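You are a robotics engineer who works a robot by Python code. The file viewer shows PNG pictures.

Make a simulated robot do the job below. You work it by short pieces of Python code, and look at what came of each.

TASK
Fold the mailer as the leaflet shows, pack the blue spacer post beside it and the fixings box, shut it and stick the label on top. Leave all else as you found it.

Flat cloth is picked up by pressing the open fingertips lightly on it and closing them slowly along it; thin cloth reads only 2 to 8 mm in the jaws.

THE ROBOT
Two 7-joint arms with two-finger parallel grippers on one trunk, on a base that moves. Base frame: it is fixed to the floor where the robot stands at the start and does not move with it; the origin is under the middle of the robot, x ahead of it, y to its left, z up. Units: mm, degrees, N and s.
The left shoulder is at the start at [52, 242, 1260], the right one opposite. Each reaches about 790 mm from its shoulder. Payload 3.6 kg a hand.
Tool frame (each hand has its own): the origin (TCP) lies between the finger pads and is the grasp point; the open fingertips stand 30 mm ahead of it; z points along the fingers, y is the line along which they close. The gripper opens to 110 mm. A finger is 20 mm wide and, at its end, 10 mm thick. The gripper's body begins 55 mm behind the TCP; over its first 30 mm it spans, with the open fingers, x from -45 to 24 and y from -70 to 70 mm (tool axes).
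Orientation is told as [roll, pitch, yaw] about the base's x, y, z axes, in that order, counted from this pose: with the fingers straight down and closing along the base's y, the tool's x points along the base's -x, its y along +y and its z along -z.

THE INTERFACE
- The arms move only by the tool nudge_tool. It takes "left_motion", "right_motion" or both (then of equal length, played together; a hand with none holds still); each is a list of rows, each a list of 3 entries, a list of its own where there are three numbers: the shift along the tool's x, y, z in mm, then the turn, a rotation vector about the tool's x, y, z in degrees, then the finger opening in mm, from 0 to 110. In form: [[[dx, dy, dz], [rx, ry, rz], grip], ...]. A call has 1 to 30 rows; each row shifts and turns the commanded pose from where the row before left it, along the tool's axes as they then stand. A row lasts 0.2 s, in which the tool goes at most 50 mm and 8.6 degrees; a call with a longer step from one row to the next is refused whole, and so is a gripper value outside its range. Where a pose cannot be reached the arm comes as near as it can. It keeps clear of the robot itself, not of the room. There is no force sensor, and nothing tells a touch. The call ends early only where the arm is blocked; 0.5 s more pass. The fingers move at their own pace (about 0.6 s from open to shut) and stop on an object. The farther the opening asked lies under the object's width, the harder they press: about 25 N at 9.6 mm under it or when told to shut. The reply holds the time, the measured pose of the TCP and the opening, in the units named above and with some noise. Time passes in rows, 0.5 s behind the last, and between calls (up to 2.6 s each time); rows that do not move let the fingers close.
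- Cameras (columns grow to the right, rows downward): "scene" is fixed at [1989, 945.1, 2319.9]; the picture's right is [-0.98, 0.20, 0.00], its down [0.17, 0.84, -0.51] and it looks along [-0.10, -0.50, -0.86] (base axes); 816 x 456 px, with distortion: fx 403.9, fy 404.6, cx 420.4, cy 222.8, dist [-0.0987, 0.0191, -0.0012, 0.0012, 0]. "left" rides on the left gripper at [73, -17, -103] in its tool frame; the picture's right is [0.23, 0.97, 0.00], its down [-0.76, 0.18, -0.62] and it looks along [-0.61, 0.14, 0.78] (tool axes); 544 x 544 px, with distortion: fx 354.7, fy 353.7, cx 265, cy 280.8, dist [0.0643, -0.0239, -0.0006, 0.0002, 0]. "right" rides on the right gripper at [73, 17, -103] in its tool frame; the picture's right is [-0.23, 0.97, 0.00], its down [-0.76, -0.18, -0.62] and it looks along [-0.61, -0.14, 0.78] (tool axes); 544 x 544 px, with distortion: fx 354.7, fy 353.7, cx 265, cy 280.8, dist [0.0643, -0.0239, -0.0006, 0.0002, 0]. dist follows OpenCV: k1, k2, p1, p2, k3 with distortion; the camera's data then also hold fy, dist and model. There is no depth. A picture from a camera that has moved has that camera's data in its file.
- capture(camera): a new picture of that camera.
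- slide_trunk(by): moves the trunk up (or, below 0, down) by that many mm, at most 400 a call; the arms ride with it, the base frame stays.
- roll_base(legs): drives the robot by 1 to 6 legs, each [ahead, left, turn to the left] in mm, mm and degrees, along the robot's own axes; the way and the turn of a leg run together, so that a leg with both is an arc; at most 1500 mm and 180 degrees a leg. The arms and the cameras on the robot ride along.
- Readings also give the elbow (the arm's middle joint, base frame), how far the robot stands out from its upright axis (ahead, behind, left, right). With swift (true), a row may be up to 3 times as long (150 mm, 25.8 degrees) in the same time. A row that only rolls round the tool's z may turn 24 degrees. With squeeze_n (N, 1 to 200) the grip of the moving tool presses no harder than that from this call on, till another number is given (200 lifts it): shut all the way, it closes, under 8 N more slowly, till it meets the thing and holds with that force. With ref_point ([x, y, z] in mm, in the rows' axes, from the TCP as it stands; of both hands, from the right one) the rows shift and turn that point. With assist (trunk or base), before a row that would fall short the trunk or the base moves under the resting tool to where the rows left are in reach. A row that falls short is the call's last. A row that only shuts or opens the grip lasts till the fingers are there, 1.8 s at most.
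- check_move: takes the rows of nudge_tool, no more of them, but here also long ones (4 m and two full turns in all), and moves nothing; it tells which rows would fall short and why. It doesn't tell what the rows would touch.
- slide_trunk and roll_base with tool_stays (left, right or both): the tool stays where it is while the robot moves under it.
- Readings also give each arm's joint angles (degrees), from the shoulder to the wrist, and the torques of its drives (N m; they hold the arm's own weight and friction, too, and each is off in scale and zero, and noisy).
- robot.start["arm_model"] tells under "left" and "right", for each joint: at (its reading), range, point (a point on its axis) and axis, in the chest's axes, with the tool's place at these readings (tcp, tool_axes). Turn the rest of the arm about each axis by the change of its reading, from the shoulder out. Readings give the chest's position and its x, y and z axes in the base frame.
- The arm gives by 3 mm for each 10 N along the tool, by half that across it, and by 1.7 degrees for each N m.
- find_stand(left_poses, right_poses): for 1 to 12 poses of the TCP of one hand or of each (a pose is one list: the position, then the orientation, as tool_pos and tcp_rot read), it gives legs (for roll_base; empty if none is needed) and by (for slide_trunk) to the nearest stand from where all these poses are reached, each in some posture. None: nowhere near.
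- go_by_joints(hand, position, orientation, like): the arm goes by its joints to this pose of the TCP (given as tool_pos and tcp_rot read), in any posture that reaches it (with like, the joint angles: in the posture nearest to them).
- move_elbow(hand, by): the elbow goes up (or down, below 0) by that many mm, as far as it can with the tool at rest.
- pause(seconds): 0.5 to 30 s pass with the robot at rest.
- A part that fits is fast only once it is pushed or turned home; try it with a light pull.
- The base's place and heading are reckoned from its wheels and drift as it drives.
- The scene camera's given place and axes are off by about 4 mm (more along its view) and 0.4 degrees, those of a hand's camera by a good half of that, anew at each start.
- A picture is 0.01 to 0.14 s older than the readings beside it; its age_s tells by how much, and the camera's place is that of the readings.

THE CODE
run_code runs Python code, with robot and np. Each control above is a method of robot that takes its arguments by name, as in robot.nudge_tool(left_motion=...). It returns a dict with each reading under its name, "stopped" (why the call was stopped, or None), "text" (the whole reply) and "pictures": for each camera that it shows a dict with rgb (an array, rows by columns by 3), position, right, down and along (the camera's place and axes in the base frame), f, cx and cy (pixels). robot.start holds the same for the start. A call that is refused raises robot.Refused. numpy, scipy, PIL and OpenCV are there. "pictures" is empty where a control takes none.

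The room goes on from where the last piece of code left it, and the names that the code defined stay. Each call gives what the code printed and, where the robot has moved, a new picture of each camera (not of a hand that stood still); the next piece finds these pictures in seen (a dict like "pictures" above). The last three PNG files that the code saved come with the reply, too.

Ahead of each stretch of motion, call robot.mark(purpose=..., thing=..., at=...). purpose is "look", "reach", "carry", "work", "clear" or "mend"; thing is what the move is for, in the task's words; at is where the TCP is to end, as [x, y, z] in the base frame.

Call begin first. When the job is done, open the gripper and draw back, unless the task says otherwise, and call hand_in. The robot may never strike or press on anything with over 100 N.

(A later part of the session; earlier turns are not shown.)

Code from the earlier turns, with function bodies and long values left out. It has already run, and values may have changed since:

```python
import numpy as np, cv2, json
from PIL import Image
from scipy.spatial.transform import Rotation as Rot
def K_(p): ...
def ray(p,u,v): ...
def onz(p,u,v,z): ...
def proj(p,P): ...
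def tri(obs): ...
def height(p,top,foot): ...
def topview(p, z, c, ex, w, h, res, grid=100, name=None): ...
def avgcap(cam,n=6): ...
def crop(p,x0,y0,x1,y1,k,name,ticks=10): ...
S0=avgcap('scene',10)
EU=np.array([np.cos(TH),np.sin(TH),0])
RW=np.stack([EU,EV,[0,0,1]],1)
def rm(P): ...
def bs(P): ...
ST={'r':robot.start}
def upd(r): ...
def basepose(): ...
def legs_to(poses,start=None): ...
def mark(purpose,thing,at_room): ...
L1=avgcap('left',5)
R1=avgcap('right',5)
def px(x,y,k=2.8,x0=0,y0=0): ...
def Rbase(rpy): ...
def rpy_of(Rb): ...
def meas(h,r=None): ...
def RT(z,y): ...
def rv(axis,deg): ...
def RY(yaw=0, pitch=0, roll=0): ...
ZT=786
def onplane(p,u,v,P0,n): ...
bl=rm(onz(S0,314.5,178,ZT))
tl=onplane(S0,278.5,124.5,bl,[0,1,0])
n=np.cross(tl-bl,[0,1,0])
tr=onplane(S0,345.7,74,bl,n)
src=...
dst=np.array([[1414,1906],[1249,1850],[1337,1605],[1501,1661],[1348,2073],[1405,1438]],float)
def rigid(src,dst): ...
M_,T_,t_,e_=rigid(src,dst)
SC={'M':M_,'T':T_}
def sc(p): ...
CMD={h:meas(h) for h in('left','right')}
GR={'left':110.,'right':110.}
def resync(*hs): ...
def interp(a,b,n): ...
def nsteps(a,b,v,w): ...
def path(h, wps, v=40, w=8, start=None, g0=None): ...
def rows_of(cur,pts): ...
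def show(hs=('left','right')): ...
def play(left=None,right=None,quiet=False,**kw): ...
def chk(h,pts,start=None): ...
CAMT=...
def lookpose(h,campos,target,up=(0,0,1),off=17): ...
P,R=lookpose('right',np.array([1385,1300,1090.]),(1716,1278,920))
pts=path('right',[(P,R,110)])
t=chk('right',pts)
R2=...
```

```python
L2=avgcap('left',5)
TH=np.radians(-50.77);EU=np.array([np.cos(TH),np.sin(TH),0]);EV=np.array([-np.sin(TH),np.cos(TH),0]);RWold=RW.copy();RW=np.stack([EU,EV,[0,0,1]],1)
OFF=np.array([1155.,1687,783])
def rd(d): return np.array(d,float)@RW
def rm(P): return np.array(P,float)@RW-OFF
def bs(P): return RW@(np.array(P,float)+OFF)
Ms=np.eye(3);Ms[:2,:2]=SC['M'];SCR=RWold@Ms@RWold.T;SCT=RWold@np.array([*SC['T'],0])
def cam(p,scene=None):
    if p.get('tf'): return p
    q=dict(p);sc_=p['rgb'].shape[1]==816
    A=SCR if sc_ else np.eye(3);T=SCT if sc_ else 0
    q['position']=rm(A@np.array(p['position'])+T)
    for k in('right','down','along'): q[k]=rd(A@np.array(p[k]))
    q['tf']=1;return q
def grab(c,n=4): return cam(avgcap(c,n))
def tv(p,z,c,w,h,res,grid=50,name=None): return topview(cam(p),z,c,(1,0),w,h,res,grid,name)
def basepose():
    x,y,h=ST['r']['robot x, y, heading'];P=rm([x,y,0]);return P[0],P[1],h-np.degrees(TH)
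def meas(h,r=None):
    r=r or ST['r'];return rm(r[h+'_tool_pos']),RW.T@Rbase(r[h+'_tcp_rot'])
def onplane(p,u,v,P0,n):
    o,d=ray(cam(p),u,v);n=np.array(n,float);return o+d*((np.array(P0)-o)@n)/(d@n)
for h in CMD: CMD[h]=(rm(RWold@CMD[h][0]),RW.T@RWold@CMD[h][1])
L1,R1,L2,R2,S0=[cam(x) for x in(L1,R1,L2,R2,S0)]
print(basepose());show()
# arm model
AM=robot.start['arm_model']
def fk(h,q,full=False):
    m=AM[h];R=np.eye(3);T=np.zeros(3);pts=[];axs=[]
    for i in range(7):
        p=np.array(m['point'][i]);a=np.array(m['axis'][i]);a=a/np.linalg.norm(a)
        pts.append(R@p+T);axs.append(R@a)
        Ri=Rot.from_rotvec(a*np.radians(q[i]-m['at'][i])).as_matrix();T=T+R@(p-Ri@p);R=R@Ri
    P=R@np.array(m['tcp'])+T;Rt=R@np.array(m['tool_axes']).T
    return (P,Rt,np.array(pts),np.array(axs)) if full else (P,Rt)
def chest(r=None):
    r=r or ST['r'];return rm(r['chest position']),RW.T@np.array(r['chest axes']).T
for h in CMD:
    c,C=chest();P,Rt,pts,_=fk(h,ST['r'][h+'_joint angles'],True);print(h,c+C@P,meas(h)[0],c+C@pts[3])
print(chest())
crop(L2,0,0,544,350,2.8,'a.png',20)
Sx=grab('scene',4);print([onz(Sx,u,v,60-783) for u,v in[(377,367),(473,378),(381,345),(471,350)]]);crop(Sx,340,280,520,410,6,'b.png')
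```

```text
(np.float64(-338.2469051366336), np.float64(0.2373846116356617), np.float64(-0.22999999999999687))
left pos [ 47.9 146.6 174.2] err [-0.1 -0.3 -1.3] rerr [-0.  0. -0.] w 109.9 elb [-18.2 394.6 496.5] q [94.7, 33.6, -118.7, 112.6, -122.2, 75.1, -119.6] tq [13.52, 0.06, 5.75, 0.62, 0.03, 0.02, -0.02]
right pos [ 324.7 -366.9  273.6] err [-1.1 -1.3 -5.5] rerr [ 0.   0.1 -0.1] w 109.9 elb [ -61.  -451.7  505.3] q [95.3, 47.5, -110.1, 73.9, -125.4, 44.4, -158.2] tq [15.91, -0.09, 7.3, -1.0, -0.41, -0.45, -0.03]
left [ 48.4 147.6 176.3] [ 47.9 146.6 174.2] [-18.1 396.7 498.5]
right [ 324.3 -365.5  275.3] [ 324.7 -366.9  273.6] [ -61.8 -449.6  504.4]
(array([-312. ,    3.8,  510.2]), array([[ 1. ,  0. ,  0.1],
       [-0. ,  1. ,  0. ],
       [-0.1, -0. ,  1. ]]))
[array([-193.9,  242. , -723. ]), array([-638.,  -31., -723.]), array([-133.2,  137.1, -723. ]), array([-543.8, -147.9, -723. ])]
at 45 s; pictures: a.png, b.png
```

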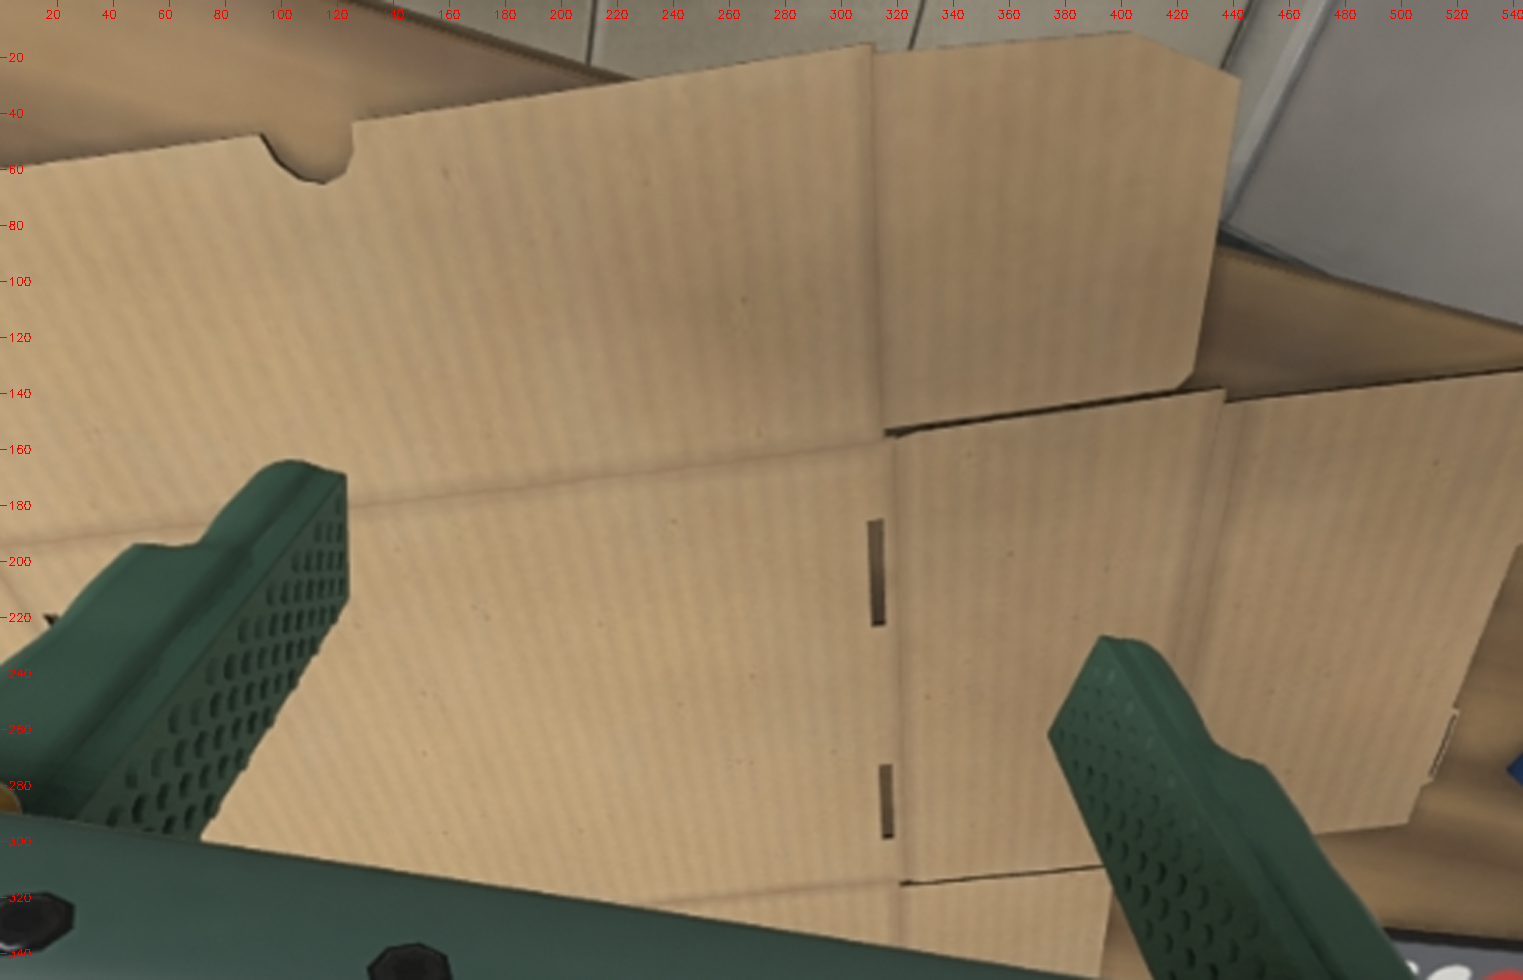

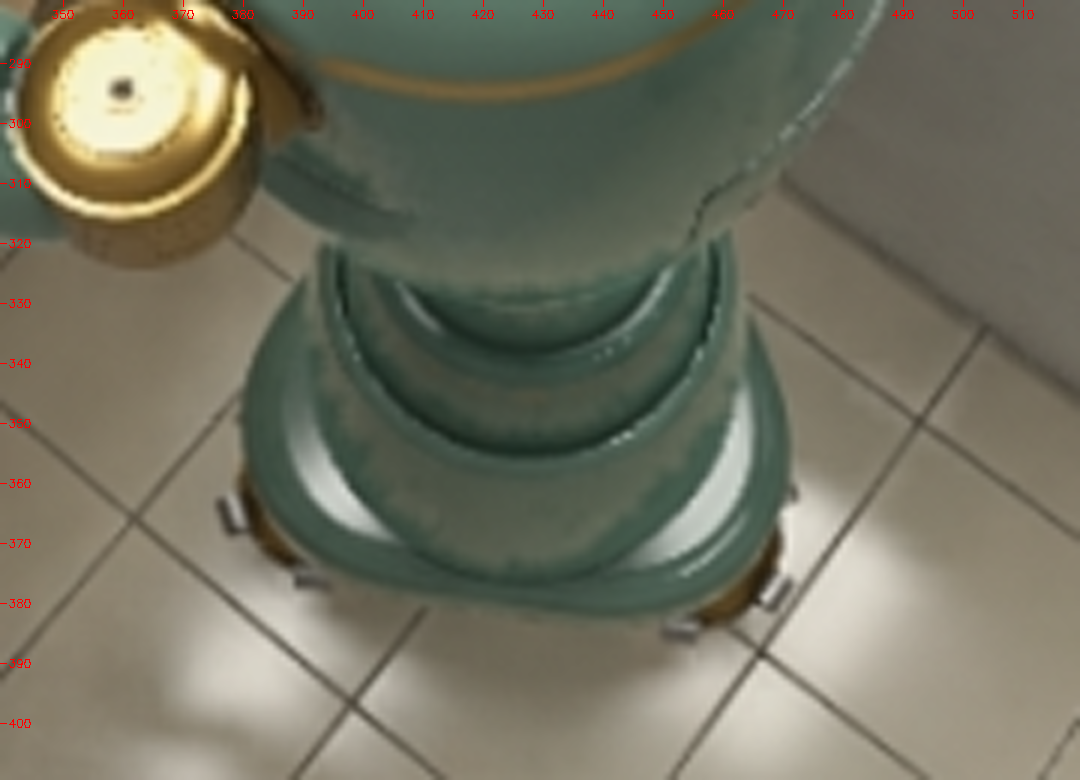

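```python
for a,b in [((831,353),(875,520)),((835,436),(878,625)),((843,553),(885,765)),((847,616),(888,838)),((837,286),(885,432)),((858,657),(900,884)),((1063,254),(1224,389)),((1053,37),(1240,78)),((985,9),(1133,32)),((823,15),(873,44)),((1226,601),(1408,823)),((429,76),(260,134)),((489,68),(353,123))]:
    X,e=tri([(L1,*px(*a)),(L2,*px(*b))]);print(X,e)
for a,b in [((219,368),(1072,301)),((256,426),(1104,348)),((114,120),(986,87)),((16,391),(878,428))]:
    X,e=tri([(L1,*px(*a)),(R1,*px(*b))]);print('LR',X,e)
```

```text
[ 83.3 194.5  -3.1] [1.1, 1.1]
[116.1 206.1  -2.3] [1.2, 1.2]
[169.6 226.1  -3. ] [1.2, 1.2]
[202.  237.9  -2.6] [1.1, 1.1]
[ 58.3 189.6  -3.8] [1.0, 1.0]
[224.4 250.5  -3.4] [0.9, 0.9]
[ 26.5 271.8   3.7] [0.9, 0.9]
[-33.9 236.8  12.6] [0.3, 0.3]
[-36.  211.6  11. ] [0.5, 0.5]
[-22.5 157.9  20. ] [0.5, 0.5]
[152.2 418.3  -2.2] [1.0, 1.0]
[ 28.9  22.1 -16. ] [0.1, 0.1]
[ 21.6  43.2 -18.6] [0.0, 0.0]
LR [148.7 -55.1   5.7] [1.4, 1.4]
LR [170.3 -42.5   5.4] [1.4, 1.4]
LR [ 69.4 -83.7   2.8] [2.0, 2.0]
LR [ 180.5 -138.9    3.9] [2.0, 2.0]
at 45 s; pictures: none, as the robot has not moved
```

```python
def tcp(tip,R): return np.array(tip,float)-30*R[:,2]
def tip(h): P,R=meas(h);return P+30*R[:,2]
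RL=RY(19.9)
pl=path('left',[(tcp([150,110,90],RY(14)),RY(14),110),(tcp([195,100,15],RL),RL,110)],v=25)
RR=RY(15,10)
pr=path('right',[([150,-290,215],RY(8,22),110),([30,-230,190],RR,110)])
print(chk('left',pl),chk('right',pr))
mark('reach','mailer',pl[-1][0])
play(pl,pr)
```

```text
every row is in reach every row is in reach
EXTRA {"left joints allow a turn about the tool's z of": [30.0, -320.0], "right joints allow a turn about the tool's z of": [340.0, -50.0]}
left pos [195.5 101.1  46.1] err [0.5 1.1 1.1] rerr [ 0.1 -0.2 -0. ] w 109.9 elb [ -3.5 248.8 384.1] q [73.2, 5.9, -111.8, 46.0, -108.5, 68.8, -135.0] tq [17.46, -0.04, 3.58, -0.26, -0.05, -0.03, 0.01]
right pos [  28.7 -228.8  187. ] err [-1.3  1.2 -3. ] rerr [-0.1  0.2  0.2] w 109.9 elb [ -97.4 -481.7  501.3] q [96.4, 55.5, -121.4, 127.6, -137.9, 72.6, -135.4] tq [11.03, -0.61, 6.33, 0.76, -0.11, -0.1, -0.01]
at 47 s; pictures: scene, right, left
```

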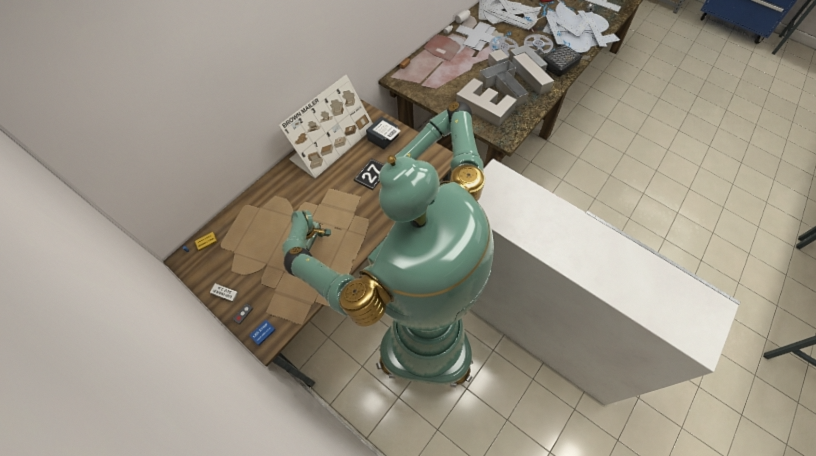

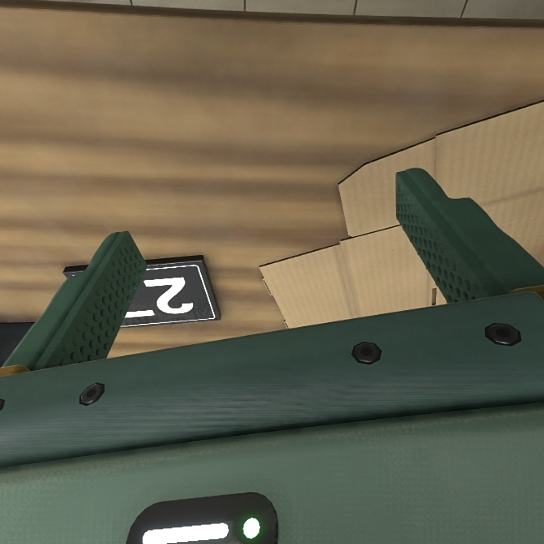

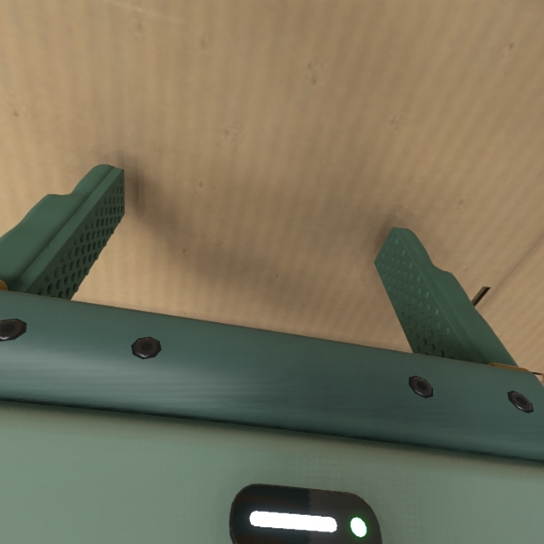

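```python
def play(left=None,right=None,quiet=False,**kw):
    P={h:list(x) for h,x in(('left',left),('right',right)) if x}
    n=max(len(x) for x in P.values())
    for h in P: P[h]+=[P[h][-1]]*(n-len(P[h]))
    for i in range(0,n,30):
        args={h+'_motion':rows_of(CMD[h],P[h][i:i+30]) for h in P}
        r=upd(robot.nudge_tool(**args,**kw))
        for h in P:
            e=P[h][min(i+30,n)-1];CMD[h]=(e[0],e[1]);GR[h]=e[2]
        extra={k:v for k,v in r.items() if k not in robot.start and 'allow a turn' not in k}
        if extra: print('EXTRA',extra)
        if r.get('stopped') or any('short' in k for k in extra):
            show(P);resync(*P);return False
    if not quiet: show(P)
    return True
mark('work','mailer',[195,100,28])
for z in (5,1,-3,-6):
    play(path('left',[(tcp([195,100,z],RL),RL,110)],v=6))
    e=meas('left')[0][2]-CMD['left'][0][2]
    if e>4: break
```

```text
left pos [194.9  99.8  34.6] err [-0.1 -0.2 -0.4] rerr [ 0.1 -0.2 -0. ] w 109.9 elb [ -7.2 244.9 378.7] q [71.6, 4.6, -111.6, 42.7, -108.1, 68.0, -136.4] tq [17.88, -0.22, 3.29, -0.23, -0.02, 0.01, 0.03]
left pos [195.  100.7  30.9] err [ 0.   0.7 -0.1] rerr [ 0.1 -0.3 -0. ] w 109.9 elb [ -7.4 241.6 376.5] q [71.0, 4.0, -111.5, 41.3, -107.8, 67.8, -137.1] tq [17.18, -1.03, 3.27, -0.15, 0.0, 0.0, 0.02]
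left pos [195.6 100.   29.5] err [0.6 0.  2.5] rerr [ 0.1 -0.3 -0. ] w 109.8 elb [ -9.1 239.  373. ] q [70.6, 3.4, -111.3, 39.7, -107.5, 67.7, -138.0] tq [13.87, -1.01, 2.17, 0.0, 0.05, -0.12, 0.0]
left pos [195.6 100.   29.4] err [0.6 0.  5.4] rerr [ 0.  -0.4 -0. ] w 109.8 elb [ -8.9 235.7 372.5] q [70.5, 3.3, -111.3, 39.5, -107.5, 67.7, -138.2] tq [9.87, -1.29, 1.05, 0.36, 0.15, -0.15, -0.02]
at 49 s; pictures: scene, left
```

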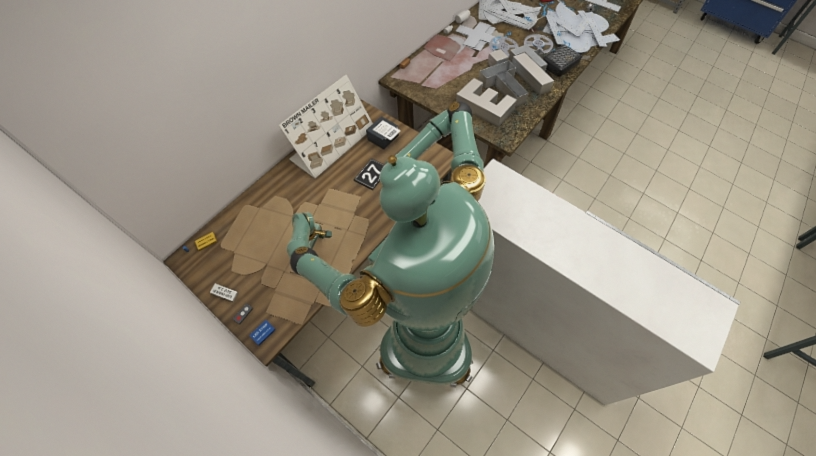

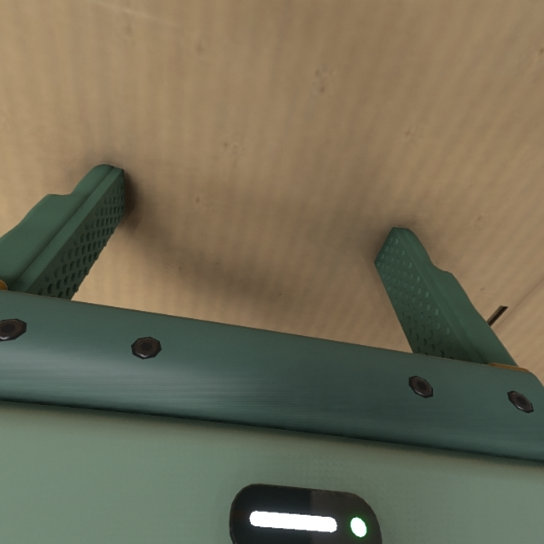

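```python
pts=path('left',[(tcp([125,85,-5.5],RY(11)),RY(11),110),(tcp([75,40,-5.5],RY(3)),RY(3),110),(tcp([60,-15,-5.5],RY(0)),RY(0),110)],v=14,w=3)
mark('carry','mailer',pts[-1][0])
play(pts)
Sx=grab('scene',4);Rx=grab('right',3)
tv(Sx,0,(250,50),1100,900,1,50,'a.png');tv(Rx,0,(100,-200),700,500,0.6,50,'b.png')
```

```text
left pos [ 61.6 -14.7  30.1] err [1.6 0.3 5.6] rerr [-0.1 -0.3  0.7] w 109.8 elb [ -3.9 215.5 383.5] q [73.2, -0.8, -119.2, 70.6, -121.5, 66.9, -116.8] tq [6.79, -3.42, 2.42, 1.29, 0.41, -0.82, -0.11]
at 53 s; pictures: scene, left, a.png, b.png
```

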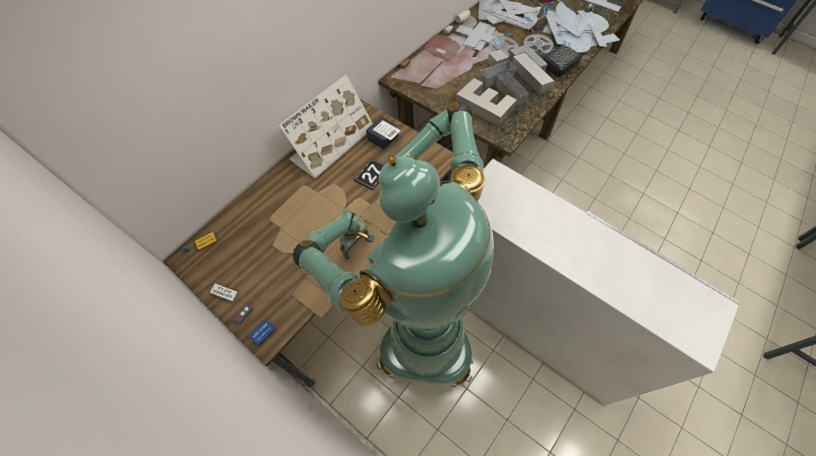

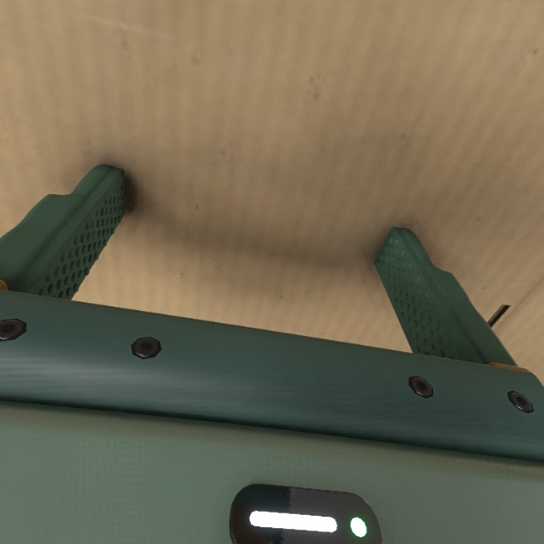

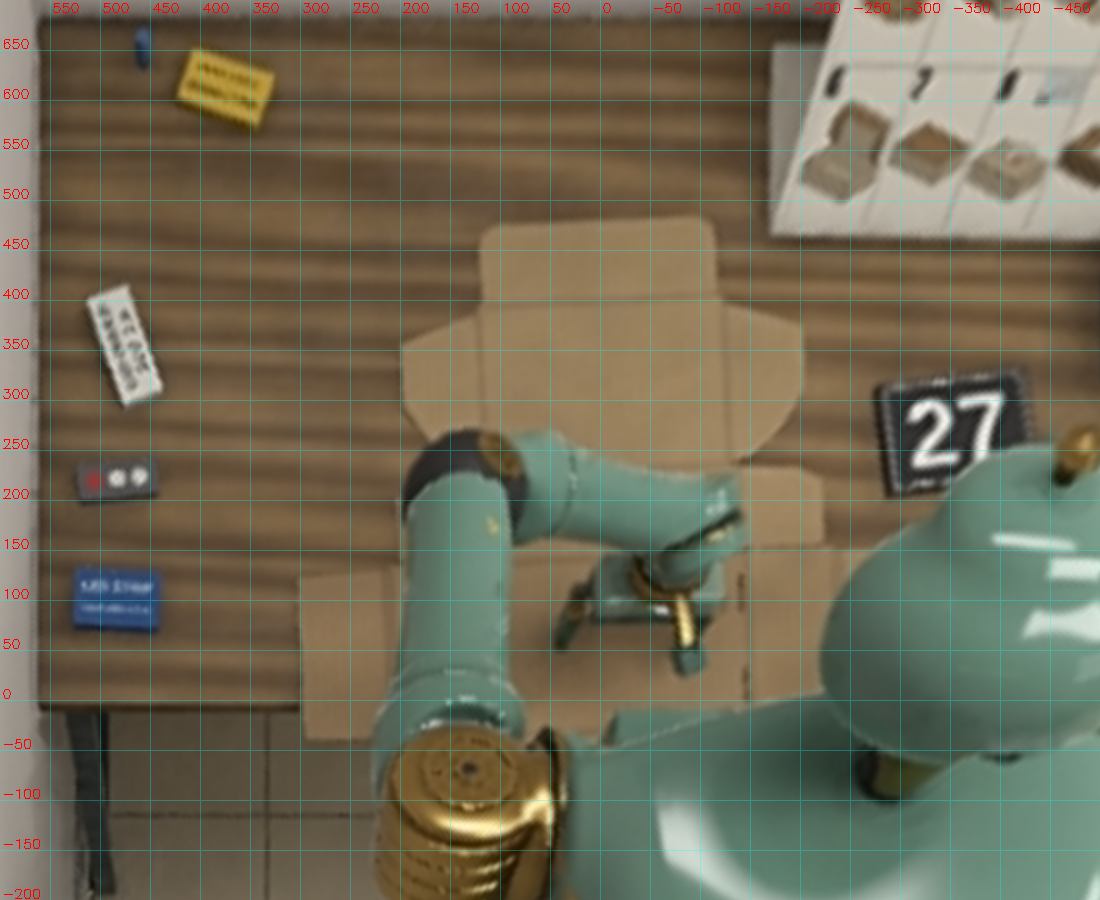

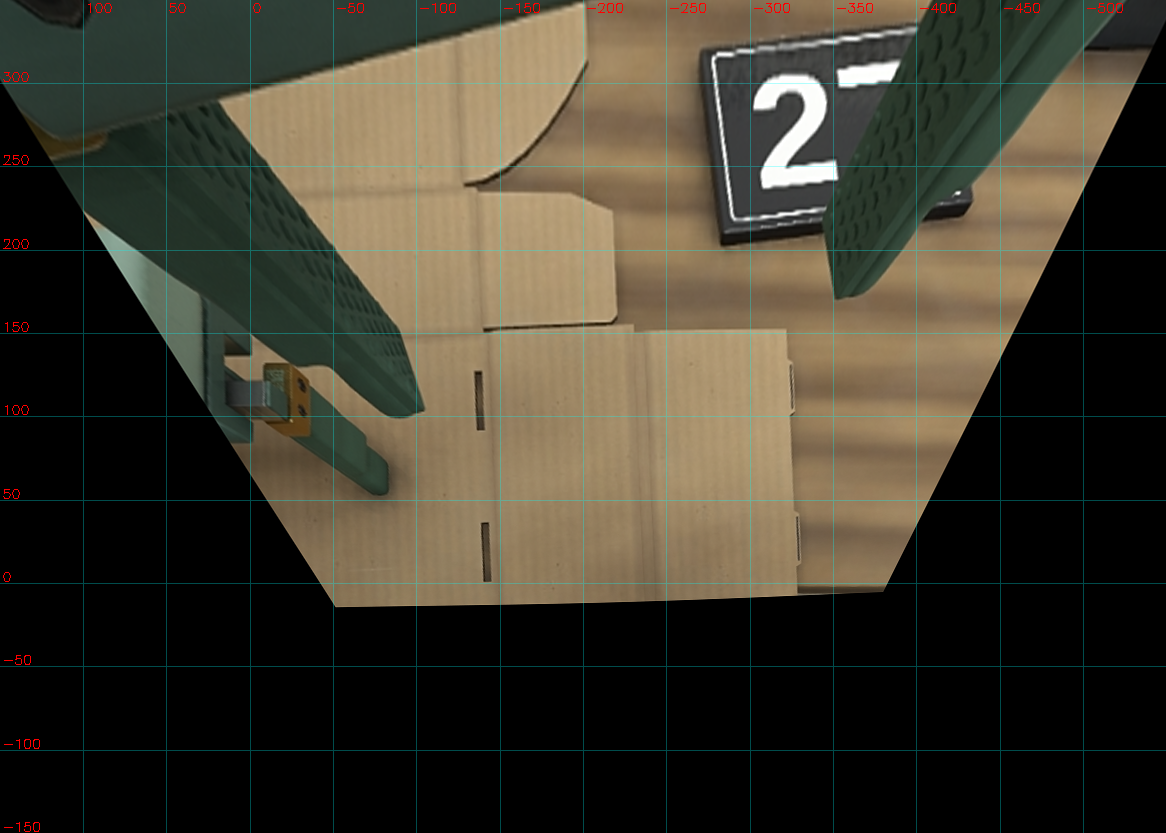

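```python
Rx=grab('right',8)
crop(Rx,0,0,544,350,2.8,'a.png',20);crop(Rx,420,40,544,170,9,'b.png',10);crop(Rx,200,0,330,170,7,'c.png',10)
```

```text
at 53 s; pictures: a.png, b.png, c.png
```

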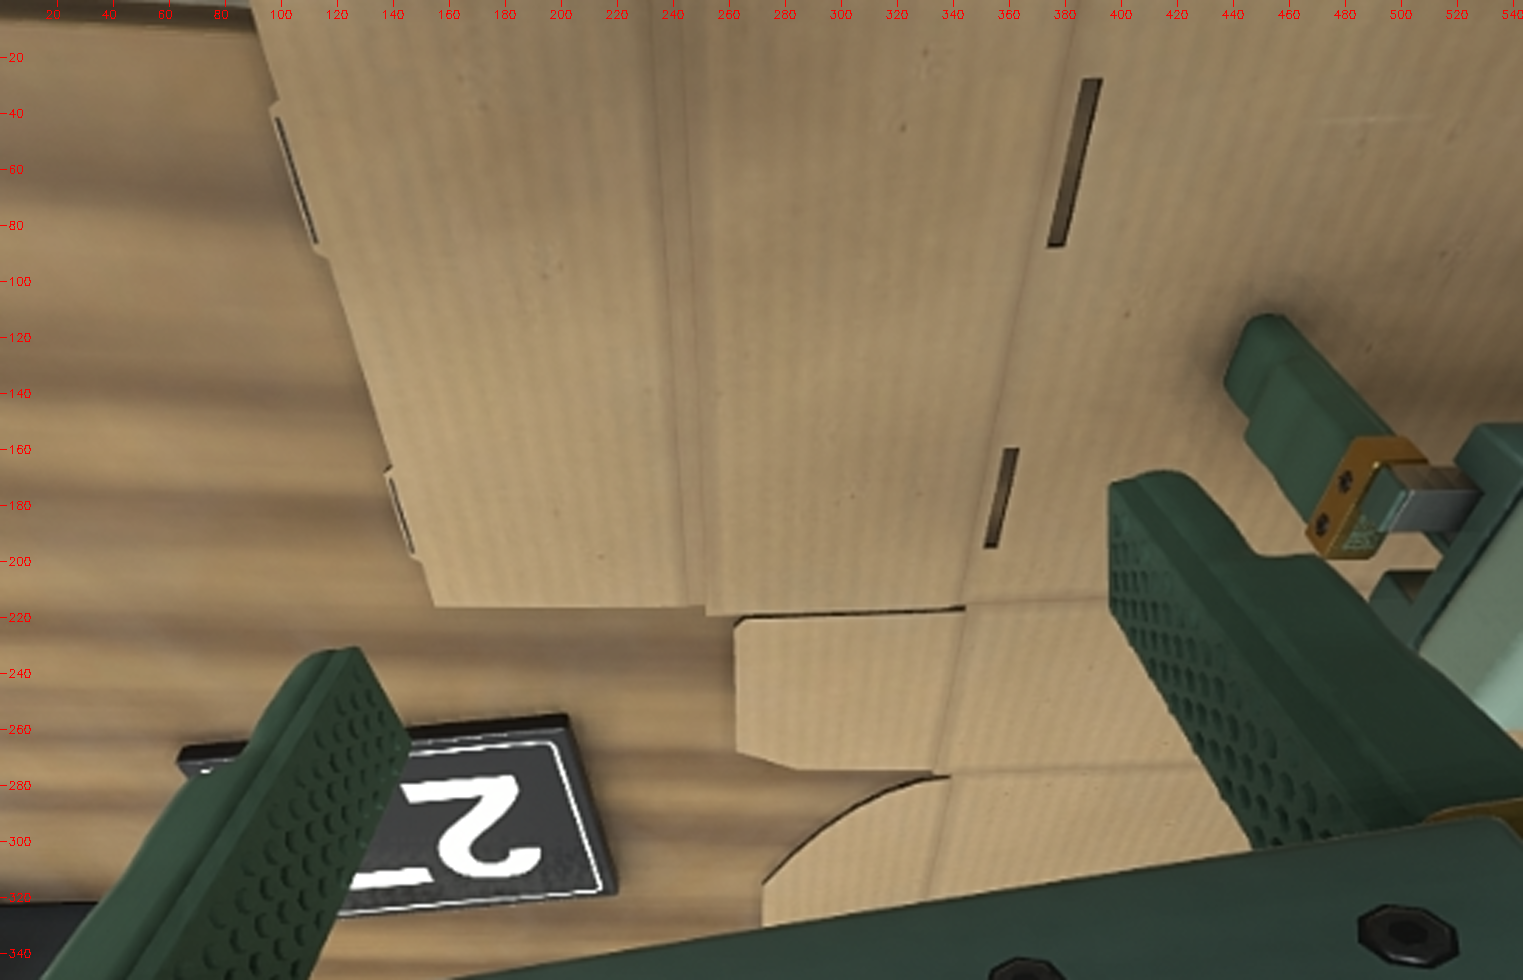

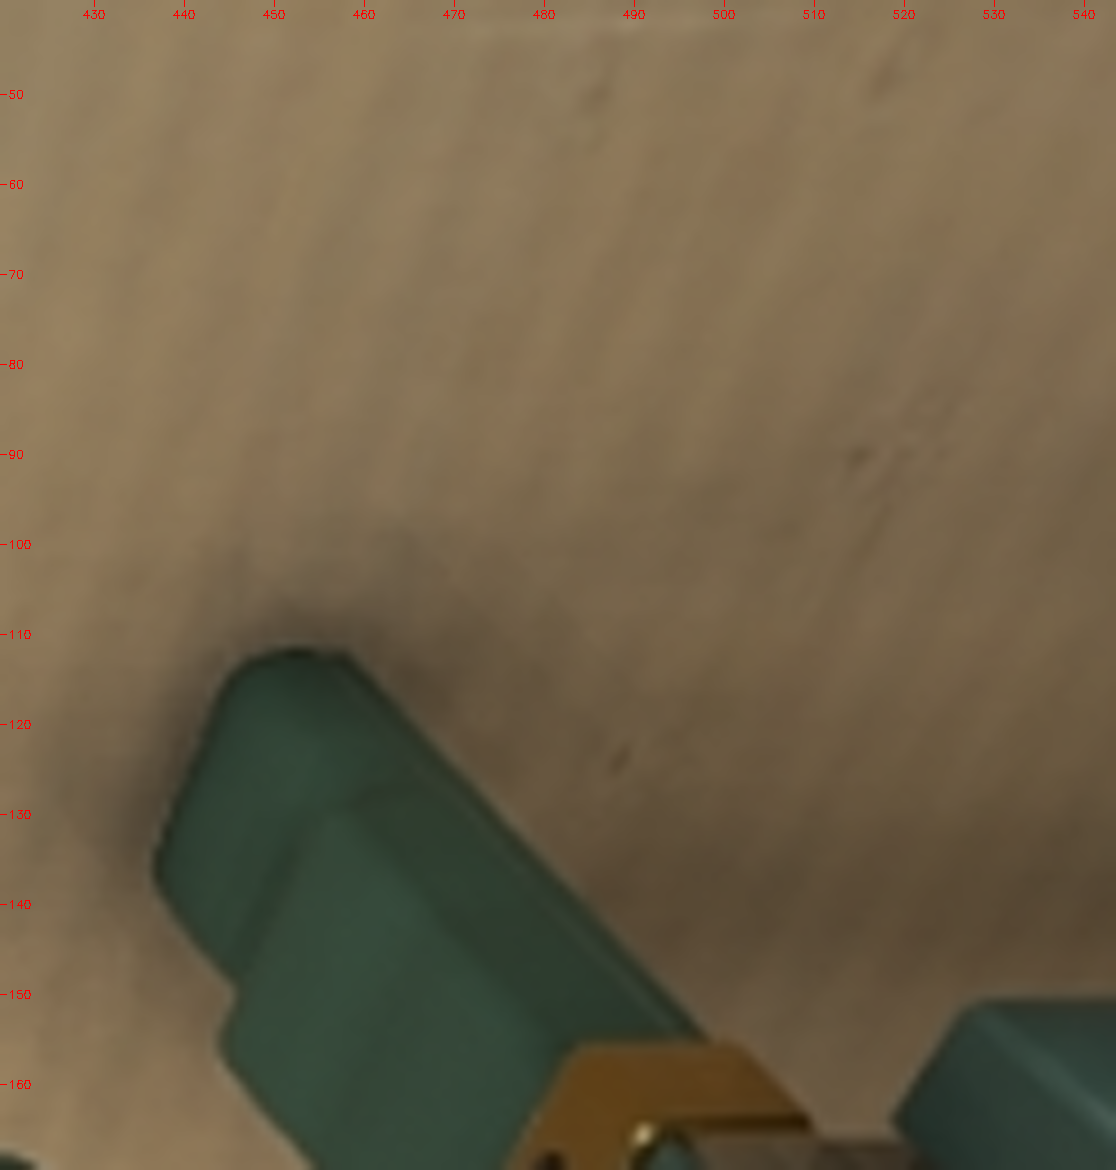

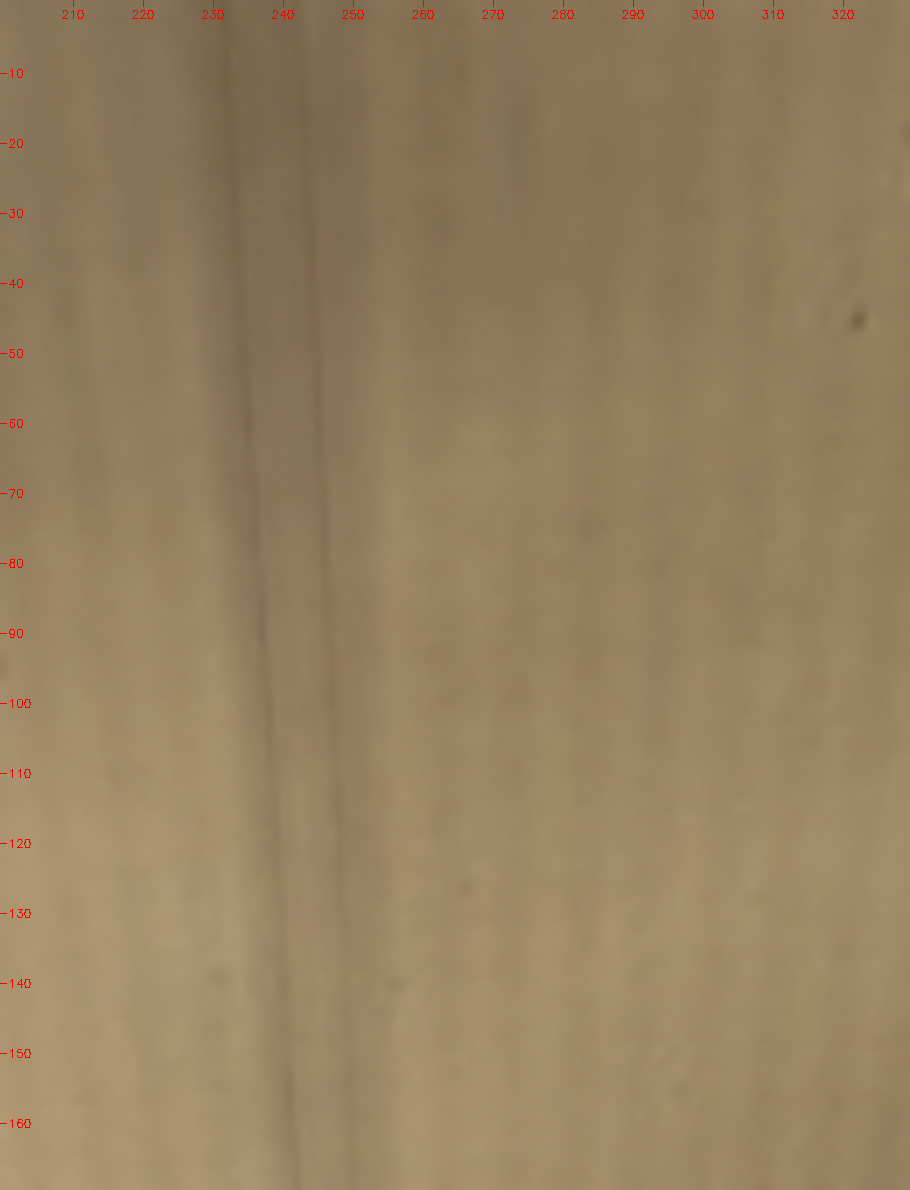

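```python
ZB=-0.5
def P2(p,x,y,z=ZB,k=2.8,x0=0,y0=0): return onz(p,*px(x,y,k,x0,y0),z)
pts=dict(slit=(964,608),s1a=(1084,79),s1b=(1102,79),s1c=(1048,247),s1d=(1064,247),s2a=(1005,448),s2b=(1019,448),s2c=(984,548),s2d=(997,548),ow=(706,615),ow2=(706,605),ie=(436,605),ie0=(251,0),t1=(279,100),t1e=(269,108),t1b=(328,259),t2=(391,466),t2b=(422,562),e0=(745,619),e1=(735,628),e2=(737,751),e3=(796,769),e4=(932,770),lh=(950,776),c1=(651,0),c1b=(686,590),c2=(680,0),c2b=(706,590),sc=(1078,0),sc2=(975,550),ec=(955,660),lc=(928,900),df=(763,884),bc=(1100,598),lh2=(1180,765))
W={k:P2(Rx,*v)[:2] for k,v in pts.items()}
d=W['s2d']-W['s1b'];ang=np.degrees(np.arctan2(d[1],d[0]));d=W['ie']-W['ie0'];print(ang,np.degrees(np.arctan2(d[1],d[0])))
M=rv([0,0,1],ang)[:2,:2];c=W['slit']-M@np.array([87.5,-130.5]);print('centre',c)
for k,v in W.items(): print(k,M.T@(v-c),end='; ')
print()
# first left picture
pts=dict(FL=(837,286),BL=(858,657),FR=(219,368),BR=(373,711),ftl=(823,15),ftr=(114,120),n1=(429,76),n2=(489,68),nb=(465,108),fe1=(985,9),fe2=(1053,37),fe3=(1041,242),ow=(1063,254),ie=(1302,237),ieb=(1226,601),lhl=(853,787),lhr=(438,830),df1=(983,866),df2=(983,932),be=(1015,648))
W={k:P2(L1,*v)[:2] for k,v in pts.items()}
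c0=(W['FL']+W['BL']+W['FR']+W['BR'])/4;d=W['FL']+W['BL']-W['FR']-W['BR'];a0=np.degrees(np.arctan2(-d[0],d[1]));print(c0,a0);M=rv([0,0,1],a0)[:2,:2]
for k,v in W.items(): print(k,M.T@(v-c0),end='; ')
print()
pts=dict(FL=(935,760),BL=(744,579),tuckL=(444,464),tuckR=(598,198),t1=(365,428),t2=(510,180),d1=(430,574),d2=(693,125),d3=(756,143),lidL=(642,533),lidR=(798,246))
for k,v in pts.items(): print(k,M.T@(P2(S0,*v,ZB,6,160,175)[:2]-c0),end='; ')
```

```text
2.5266849825853277 2.4137164306372036
centre [ 59.1 -13.8]
slit [  87.5 -130.5]; s1a [ -63.3 -127.7]; s1b [ -63.2 -123.6]; s1c [ -28.  -127.8]; s1d [ -27.9 -123.6]; s2a [  27.6 -127.9]; s2b [  27.8 -123.6]; s2c [  63.  -127.9]; s2d [  63.2 -123.6]; ow [  86.9 -220.4]; ow2 [  82.6 -220.2]; ie [  79.6 -311.4]; ie0 [ -79.9 -311. ]; t1 [ -62.2 -311.6]; t1e [ -60.7 -314.4]; t1b [ -28.9 -311.7]; t2 [  28.2 -312.1]; t2b [  62.3 -311.6]; e0 [  89.1 -206.9]; e1 [  93.  -210.4]; e2 [ 155.5 -210.5]; e3 [ 167.3 -186.5]; e4 [ 170.7 -130.4]; lh [ 174.8 -122.4]; c1 [ -79.5 -226. ]; c1b [  76.  -226.8]; c2 [ -79.4 -219.7]; c2b [  76.3 -220. ]; sc [ -77.6 -132.8]; sc2 [  63.7 -130.7]; ec [ 111.3 -130. ]; lc [ 263.5 -120. ]; df [ 245.9 -199.6]; bc [ 85.3 -83.9]; lh2 [172.8 -28.4]; 
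[186.6  95.8] 20.48200481959401
FL [-87.8 131.6]; BL [ 87.8 130.6]; FR [ -88.3 -131. ]; BR [  88.3 -131.2]; ftl [-173.   132.3]; ftr [-174.5 -128.4]; n1 [-173.9   -9.9]; n2 [-173.5   12.2]; nb [-163.3    0. ]; fe1 [-167.   188.3]; fe2 [-156.   212.3]; fe3 [-92.3 212.4]; ow [-86.8 221.3]; ie [-79.2 312.9]; ieb [ 80.2 312.5]; lhl [174.4 122.8]; lhr [ 175.2 -124. ]; df1 [247.  197.9]; df2 [306.3 198.9]; be [ 93.3 211.1]; 
FL [-93.2 211.7]; BL [ 90.3 133.2]; tuckL [343.  121.1]; tuckR [ 345.4 -116.1]; t1 [415.6 113.9]; t2 [ 420.7 -109.8]; d1 [308.  200.5]; d2 [ 306.1 -198.8]; d3 [ 250.3 -198.5]; lidL [176.6 124.2]; lidR [ 176.2 -124.2];
at 53 s; pictures: none, as the robot has not moved
```

```python
BOX={'c':np.array([59.,-14,-1.5]),'R':rv([0,0,1],2.5)}
ANG=dict(F=0,B=0,FL=0,FR=0,BL=0,BR=0,SL=0,SR=0,ML=0,MR=0,IL=0,IR=0,LID=0,DL=0,DR=0,TK=0)
def mir(poly,s): return [(x,y*s) for x,y in poly]
PAN={'floor':(None,None,None,[(-87,-131),(87,-131),(87,131),(-87,131)]),
 'F':('floor',(-87,0),(0,1,0),[(-87,-130),(-174,-130),(-174,-11),(-164,0),(-174,11),(-174,130),(-87,130)]),
 'B':('floor',(87,0),(0,-1,0),[(87,-130),(174.5,-130),(174.5,130),(87,130)]),
 'LID':('B',(174.5,0),(0,-1,0),[(174.5,-121),(344,-121),(344,121),(174.5,121)]),
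 'TK':('LID',(344,0),(0,-1,0),[(344,-119),(415,-115),(426,-103),(426,103),(415,115),(344,119)])}
for s,n in((1,'L'),(-1,'R')):
    ear=[(89,130),(89,207),(93,211),(155.5,211),(167.3,187),(171,130)]
    PAN['B'+n]=('B',(0,130*s),(s,0,0),mir(ear,s));PAN['F'+n]=('F',(0,130*s),(s,0,0),mir([(-x,y) for x,y in ear],s))
    PAN['S'+n]=('floor',(0,131*s),(s,0,0),mir([(-87,131),(-87,220),(87,220),(87,131)],s))
    PAN['M'+n]=('S'+n,(0,220*s),(s,0,0),mir([(-83,220),(-83,226.5),(83,226.5),(83,220)],s))
    PAN['I'+n]=('M'+n,(0,226.5*s),(s,0,0),mir([(-82.6,226.5),(-79.8,311.5),(79.8,311.5),(82.6,226.5)],s))
    PAN['D'+n]=('LID',(0,121*s),(s,0,0),mir([(175,121),(178,140),(190,158),(215,181),(246,199.5),(307,199),(340,121)],s))
def ptf(n,A=None,box=None):
    A=A or ANG;box=box or BOX
    if n=='floor': return box['R'],box['c']
    par,h,ax,_=PAN[n];R,T=ptf(par,A,box);h=np.array([*h,0.]);Ri=rv(ax,A[n]);return R@Ri,T+R@(h-Ri@h)
def pp(n,xy,A=None,box=None):
    R,T=ptf(n,A,box);xy=np.atleast_2d(np.array(xy,float))
    if xy.shape[1]==2: xy=np.c_[xy,np.zeros(len(xy))]
    return (xy@R.T+T)
def bx(p): return BOX['c']+BOX['R']@np.array(p,float)
def overlay(p,A=None,k=2.5,roi=None,name=None,only=None,box=None):
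    p=cam(p);H,W=p['rgb'].shape[:2];x0,y0,x1,y1=roi or((0,0,544,400) if W==544 else(200,130,440,340))
    im=crop(p,x0,y0,x1,y1,k,None,20)
    for n in only or PAN:
        P=pp(n,PAN[n][3],A,box);P=np.vstack([np.linspace(a,b,12) for a,b in zip(P,np.roll(P,-1,0))])
        Q=P-p['position'];d=Q@p['along'];ok=(d>10)&(np.hypot(Q@p['right'],Q@p['down'])<1.35*d)
        uv=(proj(p,P)-[x0,y0]+.5)*k
        for i in range(len(P)-1):
            if ok[i] and ok[i+1]: cv2.line(im,tuple(np.round(uv[i]).astype(int)),tuple(np.round(uv[i+1]).astype(int)),(0,255,255),1,cv2.LINE_AA)
    if name: Image.fromarray(im).save(name)
    return im
def boxpts(x,y,z,st=4):
    g=[np.linspace(a,b,max(2,int(abs(b-a)/st)+1)) for a,b in(x,y,z)]
    G=np.stack(np.meshgrid(*g,indexing='ij'),-1);m=np.ones(G.shape[:3],bool);m[1:-1,1:-1,1:-1]=False;return G[m]
from functools import lru_cache
@lru_cache(None)
def handpts(h,g):
    g=g/2;d={}
    for s,n in((1,'f+'),(-1,'f-')):
        d[n]=np.vstack([boxpts((-10,10),(s*g,s*(g+10)),(12,30),2.5),boxpts((-10,10),(s*g,s*(g+15)),(-55,12),3),boxpts((-16,16),(s*g,s*(g+17)),(-75,-55),5)])
    d['body']=boxpts((-45,24),(-56,56),(-135,-55),6)
    cy=17 if h=='right' else -17
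    d['cam']=boxpts((55,92),(cy-20,cy+20),(-130,-88),6)
    a=np.radians(np.arange(0,360,12));d['wrist']=np.array([[42*np.cos(t)-5,42*np.sin(t),z] for t in a for z in range(-235,-134,10)])
    return d
from matplotlib.path import Path as MP
```

```text
Traceback (most recent call last):
  File "code23", line 51, in <module>
    from matplotlib.path import Path as MP
ModuleNotFoundError: No module named 'matplotlib'
at 53 s; pictures: none, as the robot has not moved
```

```python
def polyd(poly,Q):
    poly=np.array(poly,float);d=np.full(len(Q),1e9);ins=np.zeros(len(Q),bool)
    for a,b in zip(poly,np.roll(poly,-1,0)):
        e=b-a;t=np.clip((Q-a)@e/(e@e),0,1);d=np.minimum(d,np.linalg.norm(Q-a-t[:,None]*e,axis=1))
        if abs(e[1])>1e-9: ins^=((a[1]>Q[:,1])!=(b[1]>Q[:,1]))&(Q[:,0]<a[0]+(Q[:,1]-a[1])*e[0]/e[1])
    return np.where(ins,0,d)
def clear(h,P,R,g,A=None,thr=12,only=None):
    out={}
    for part,pts in handpts(h,int(round(g))).items():
        Wp=pts@R.T+P
        for n in only or PAN:
            Rn,T=ptf(n,A);Q=(Wp-T)@Rn;m=np.abs(Q[:,2])<thr+1
            if m.any():
                d=np.hypot(polyd(PAN[n][3],Q[m,:2]),Q[m,2]).min()-1
                if d<thr: out[part+':'+n]=round(float(d),1)
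        m=Wp[:,0]>-3
        if m.any() and Wp[m,2].min()+2.5<thr: out[part+':table']=round(float(Wp[m,2].min()+2.5),1)
    return out
from scipy.spatial import cKDTree
def handgap(a,b):
    A=np.vstack(list(handpts('left',int(a[2])).values()))@a[1].T+a[0];B=np.vstack(list(handpts('right',int(b[2])).values()))@b[1].T+b[0]
    return round(float(cKDTree(A).query(B)[0].min()))
def pushed(h,P,R,g,n,A=None,also=(),lo=-60):
    # angle to which the fingers push panel n (and coplanar children)
    A=dict(A or ANG);A[n]=0;Rn,T=ptf(n,A);_,hg,ax,poly=PAN[n];ax=np.array(ax,float);out=np.cross([0,0,1],ax)
    H=handpts(h,int(round(g)));Q=(np.vstack([H['f+'],H['f-']])@R.T+P-T)@Rn-[*hg,0]
    a=Q@out;z=Q[:,2];r=np.hypot(a,z);fl=(np.array([*hg,0])+np.outer(Q@ax,ax)+np.outer(r,out))[:,:2]
    m=np.zeros(len(Q),bool)
    for k in(n,*also): m|=polyd(PAN[k][3],fl)<0.5
    if not m.any(): return None
    th=np.degrees(np.arctan2(z[m],a[m])+1/r[m]);th=np.where(th<lo,th+360,th);return float(th.max())
def arcpose(h,n,th,rad,lat,R,g=0,A=None,also=()):
    # fingertip centre at radius rad, lateral lat, turned so that the panel is pushed to th
    A=dict(A or ANG);A[n]=0;Rn,T=ptf(n,A);_,hg,ax,_=PAN[n];ax=np.array(ax,float);out=np.cross([0,0,1],ax);f=th-10
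    for _ in range(6):
        t=T+Rn@(np.array([*hg,0])+np.abs(ax)*lat+rad*(out*np.cos(np.radians(f))+np.array([0,0,np.sin(np.radians(f))])))
        P=tcp(t,R);a=pushed(h,P,R,g,n,A,also,lo=th-120)
        if a is None: return None
        f+=th-a
    return P
for h,p in(('right',Rx),):
    o,d=CAMT[h][0],None
    n_=cv2.undistortPoints(np.array([[[538.,296]]]),K_(p),np.array(p['dist']))[0,0];d=CAMT[h][1]@[*n_,1];print('housing corner',o+d*(-55-o[2])/d[2])
RF=RY(40,42)
arc=[]
for th in [-6,5,15,25,35,45,55,65,75,85,95,105]:
    P=arcpose('right','F',th,72,-105,RF,0);A=dict(ANG,F=max(th,0));arc.append((P,RF,0))
    print(th,P+30*RF[:,2],clear('right',P,RF,0,A),handgap((*CMD['left'],110),(P,RF,0)))
pre=path('right',[([-110,-235,130],RY(28,28),0),(arc[0][0]+[-38,-15,25],RF,0),(arc[0][0]+[-24,-8,-4],RF,0),(arc[0][0],RF,0)],v=30)
for p in pre: print(p[0],clear('right',*p))
print(chk('right',pre+arc))
```

```text
housing corner [ 21.2  53.8 -55. ]
-6 [   8.4 -121.3  -66.1] {'f+:floor': 2.0, 'f+:F': -0.3, 'f+:FR': -0.3, 'f+:SR': 2.0, 'f+:table': -70.3, 'f-:floor': 2.0, 'f-:F': 1.1, 'f-:FR': -0.3, 'f-:SR': -0.3, 'f-:table': -70.3, 'body:floor': 8.7, 'body:F': -1.0, 'body:FR': -0.3, 'body:SR': -1.0, 'body:table': -3.9, 'cam:FR': -0.7} 74
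5 [ -74.8 -124.9  -51.8] {'f+:F': -0.3, 'f+:FR': 0.5, 'f-:F': -0.1, 'f-:FR': -0.7, 'body:FR': -0.2} 125
15 [ -91.9 -125.7  -23.4] {'f+:F': 3.7, 'f+:FR': 11.2, 'f-:F': -0.3, 'f-:FR': -0.6} 124
25 [ -95.3 -125.8   -2.2] {'f+:F': 6.5, 'f-:F': -0.0, 'f-:FR': 1.4} 121
35 [ -92.7 -125.7   17.5] {'f+:F': 6.8, 'f-:F': -0.1, 'f-:FR': 4.6} 117
45 [ -86.3 -125.4   33.3] {'f+:F': 7.1, 'f-:F': -0.1, 'f-:FR': 6.1} 110
55 [ -77.3 -125.1   46.1] {'f+:F': 7.3, 'f-:F': -0.0, 'f-:FR': 7.5} 97
65 [ -66.4 -124.6   56.2] {'f+:F': 5.5, 'f-:F': -0.0, 'f-:FR': 8.6} 86
75 [ -55.4 -124.1   63. ] {'f+:F': 5.9, 'f-:F': -0.0, 'f-:FR': 10.2} 77
85 [ -43.  -123.6   67.8] {'f+:F': 6.1, 'f-:F': -0.0, 'f-:FR': 11.9} 71
95 [ -29.5 -123.    70.2] {'f+:F': 6.1, 'f-:F': -0.0} 67
105 [ -15.4 -122.3   70.1] {'f+:F': 5.9, 'f-:F': 0.0} 57
[   6.7 -230.8  180. ] {}
[ -16.7 -231.7  170. ] {}
[ -40.  -232.5  160. ] {}
[ -63.3 -233.3  150. ] {}
[ -86.7 -234.2  140. ] {}
[-110. -235.  130.] {}
[-100.7 -222.7  108.7] {}
[ -91.4 -210.5   87.5] {}
[ -82.1 -198.2   66.2] {}
[ -72.8 -186.    45. ] {}
[ -63.5 -173.7   23.7] {'f+:F': 4.4, 'f+:FR': -1.0, 'f-:F': 11.2, 'f-:FR': -1.0}
[ -54.2 -161.5    2.5] {'f+:F': -0.6, 'f+:FR': -1.0, 'f-:floor': 11.8, 'f-:F': 1.5, 'f-:FR': -1.0, 'f-:SR': 10.2}
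[ -45.  -149.2  -18.8] {'f+:F': -0.2, 'f+:FR': -0.2, 'f-:F': 0.8, 'f-:FR': -0.2, 'f-:SR': 11.5, 'body:F': 7.8, 'body:FR': 6.5}
[ -38.  -145.7  -33.3] {'f+:F': -0.9, 'f+:FR': -1.0, 'f-:F': 4.8, 'f-:FR': -1.0, 'body:F': 0.4, 'body:FR': 0.4}
[ -31.  -142.2  -47.8] {'f+:F': 0.0, 'f+:FR': -0.0, 'f-:F': 9.0, 'f-:FR': -0.0, 'body:F': -0.9, 'body:FR': -0.9, 'body:SR': -0.5}
[  -7.  -134.2  -43.8] {'f+:floor': 2.0, 'f+:F': -0.3, 'f+:FR': -0.3, 'f+:SR': 2.0, 'f+:table': -70.3, 'f-:floor': 2.0, 'f-:F': 1.1, 'f-:FR': -0.3, 'f-:SR': -0.3, 'f-:table': -70.3, 'body:floor': 8.7, 'body:F': -1.0, 'body:FR': -0.3, 'body:SR': -1.0, 'body:table': -3.9, 'cam:FR': -0.7}
right hand would fall short: row 3, 4, 5, 6, 7, 8, 9, 10, 11, 12, 13, 14, 15, 16, 17, 18, 19, 20, 21, 22, 23, 24, 25, 26, 27, 28 (row 3: joint 5 at its end (1 is at the shoulder); short by 7.0 mm and 1.0 degrees; another posture of the arm reaches the last pose; with assist the robot looks for a place from which the rows are in reach)
at 53 s; pictures: scene
```

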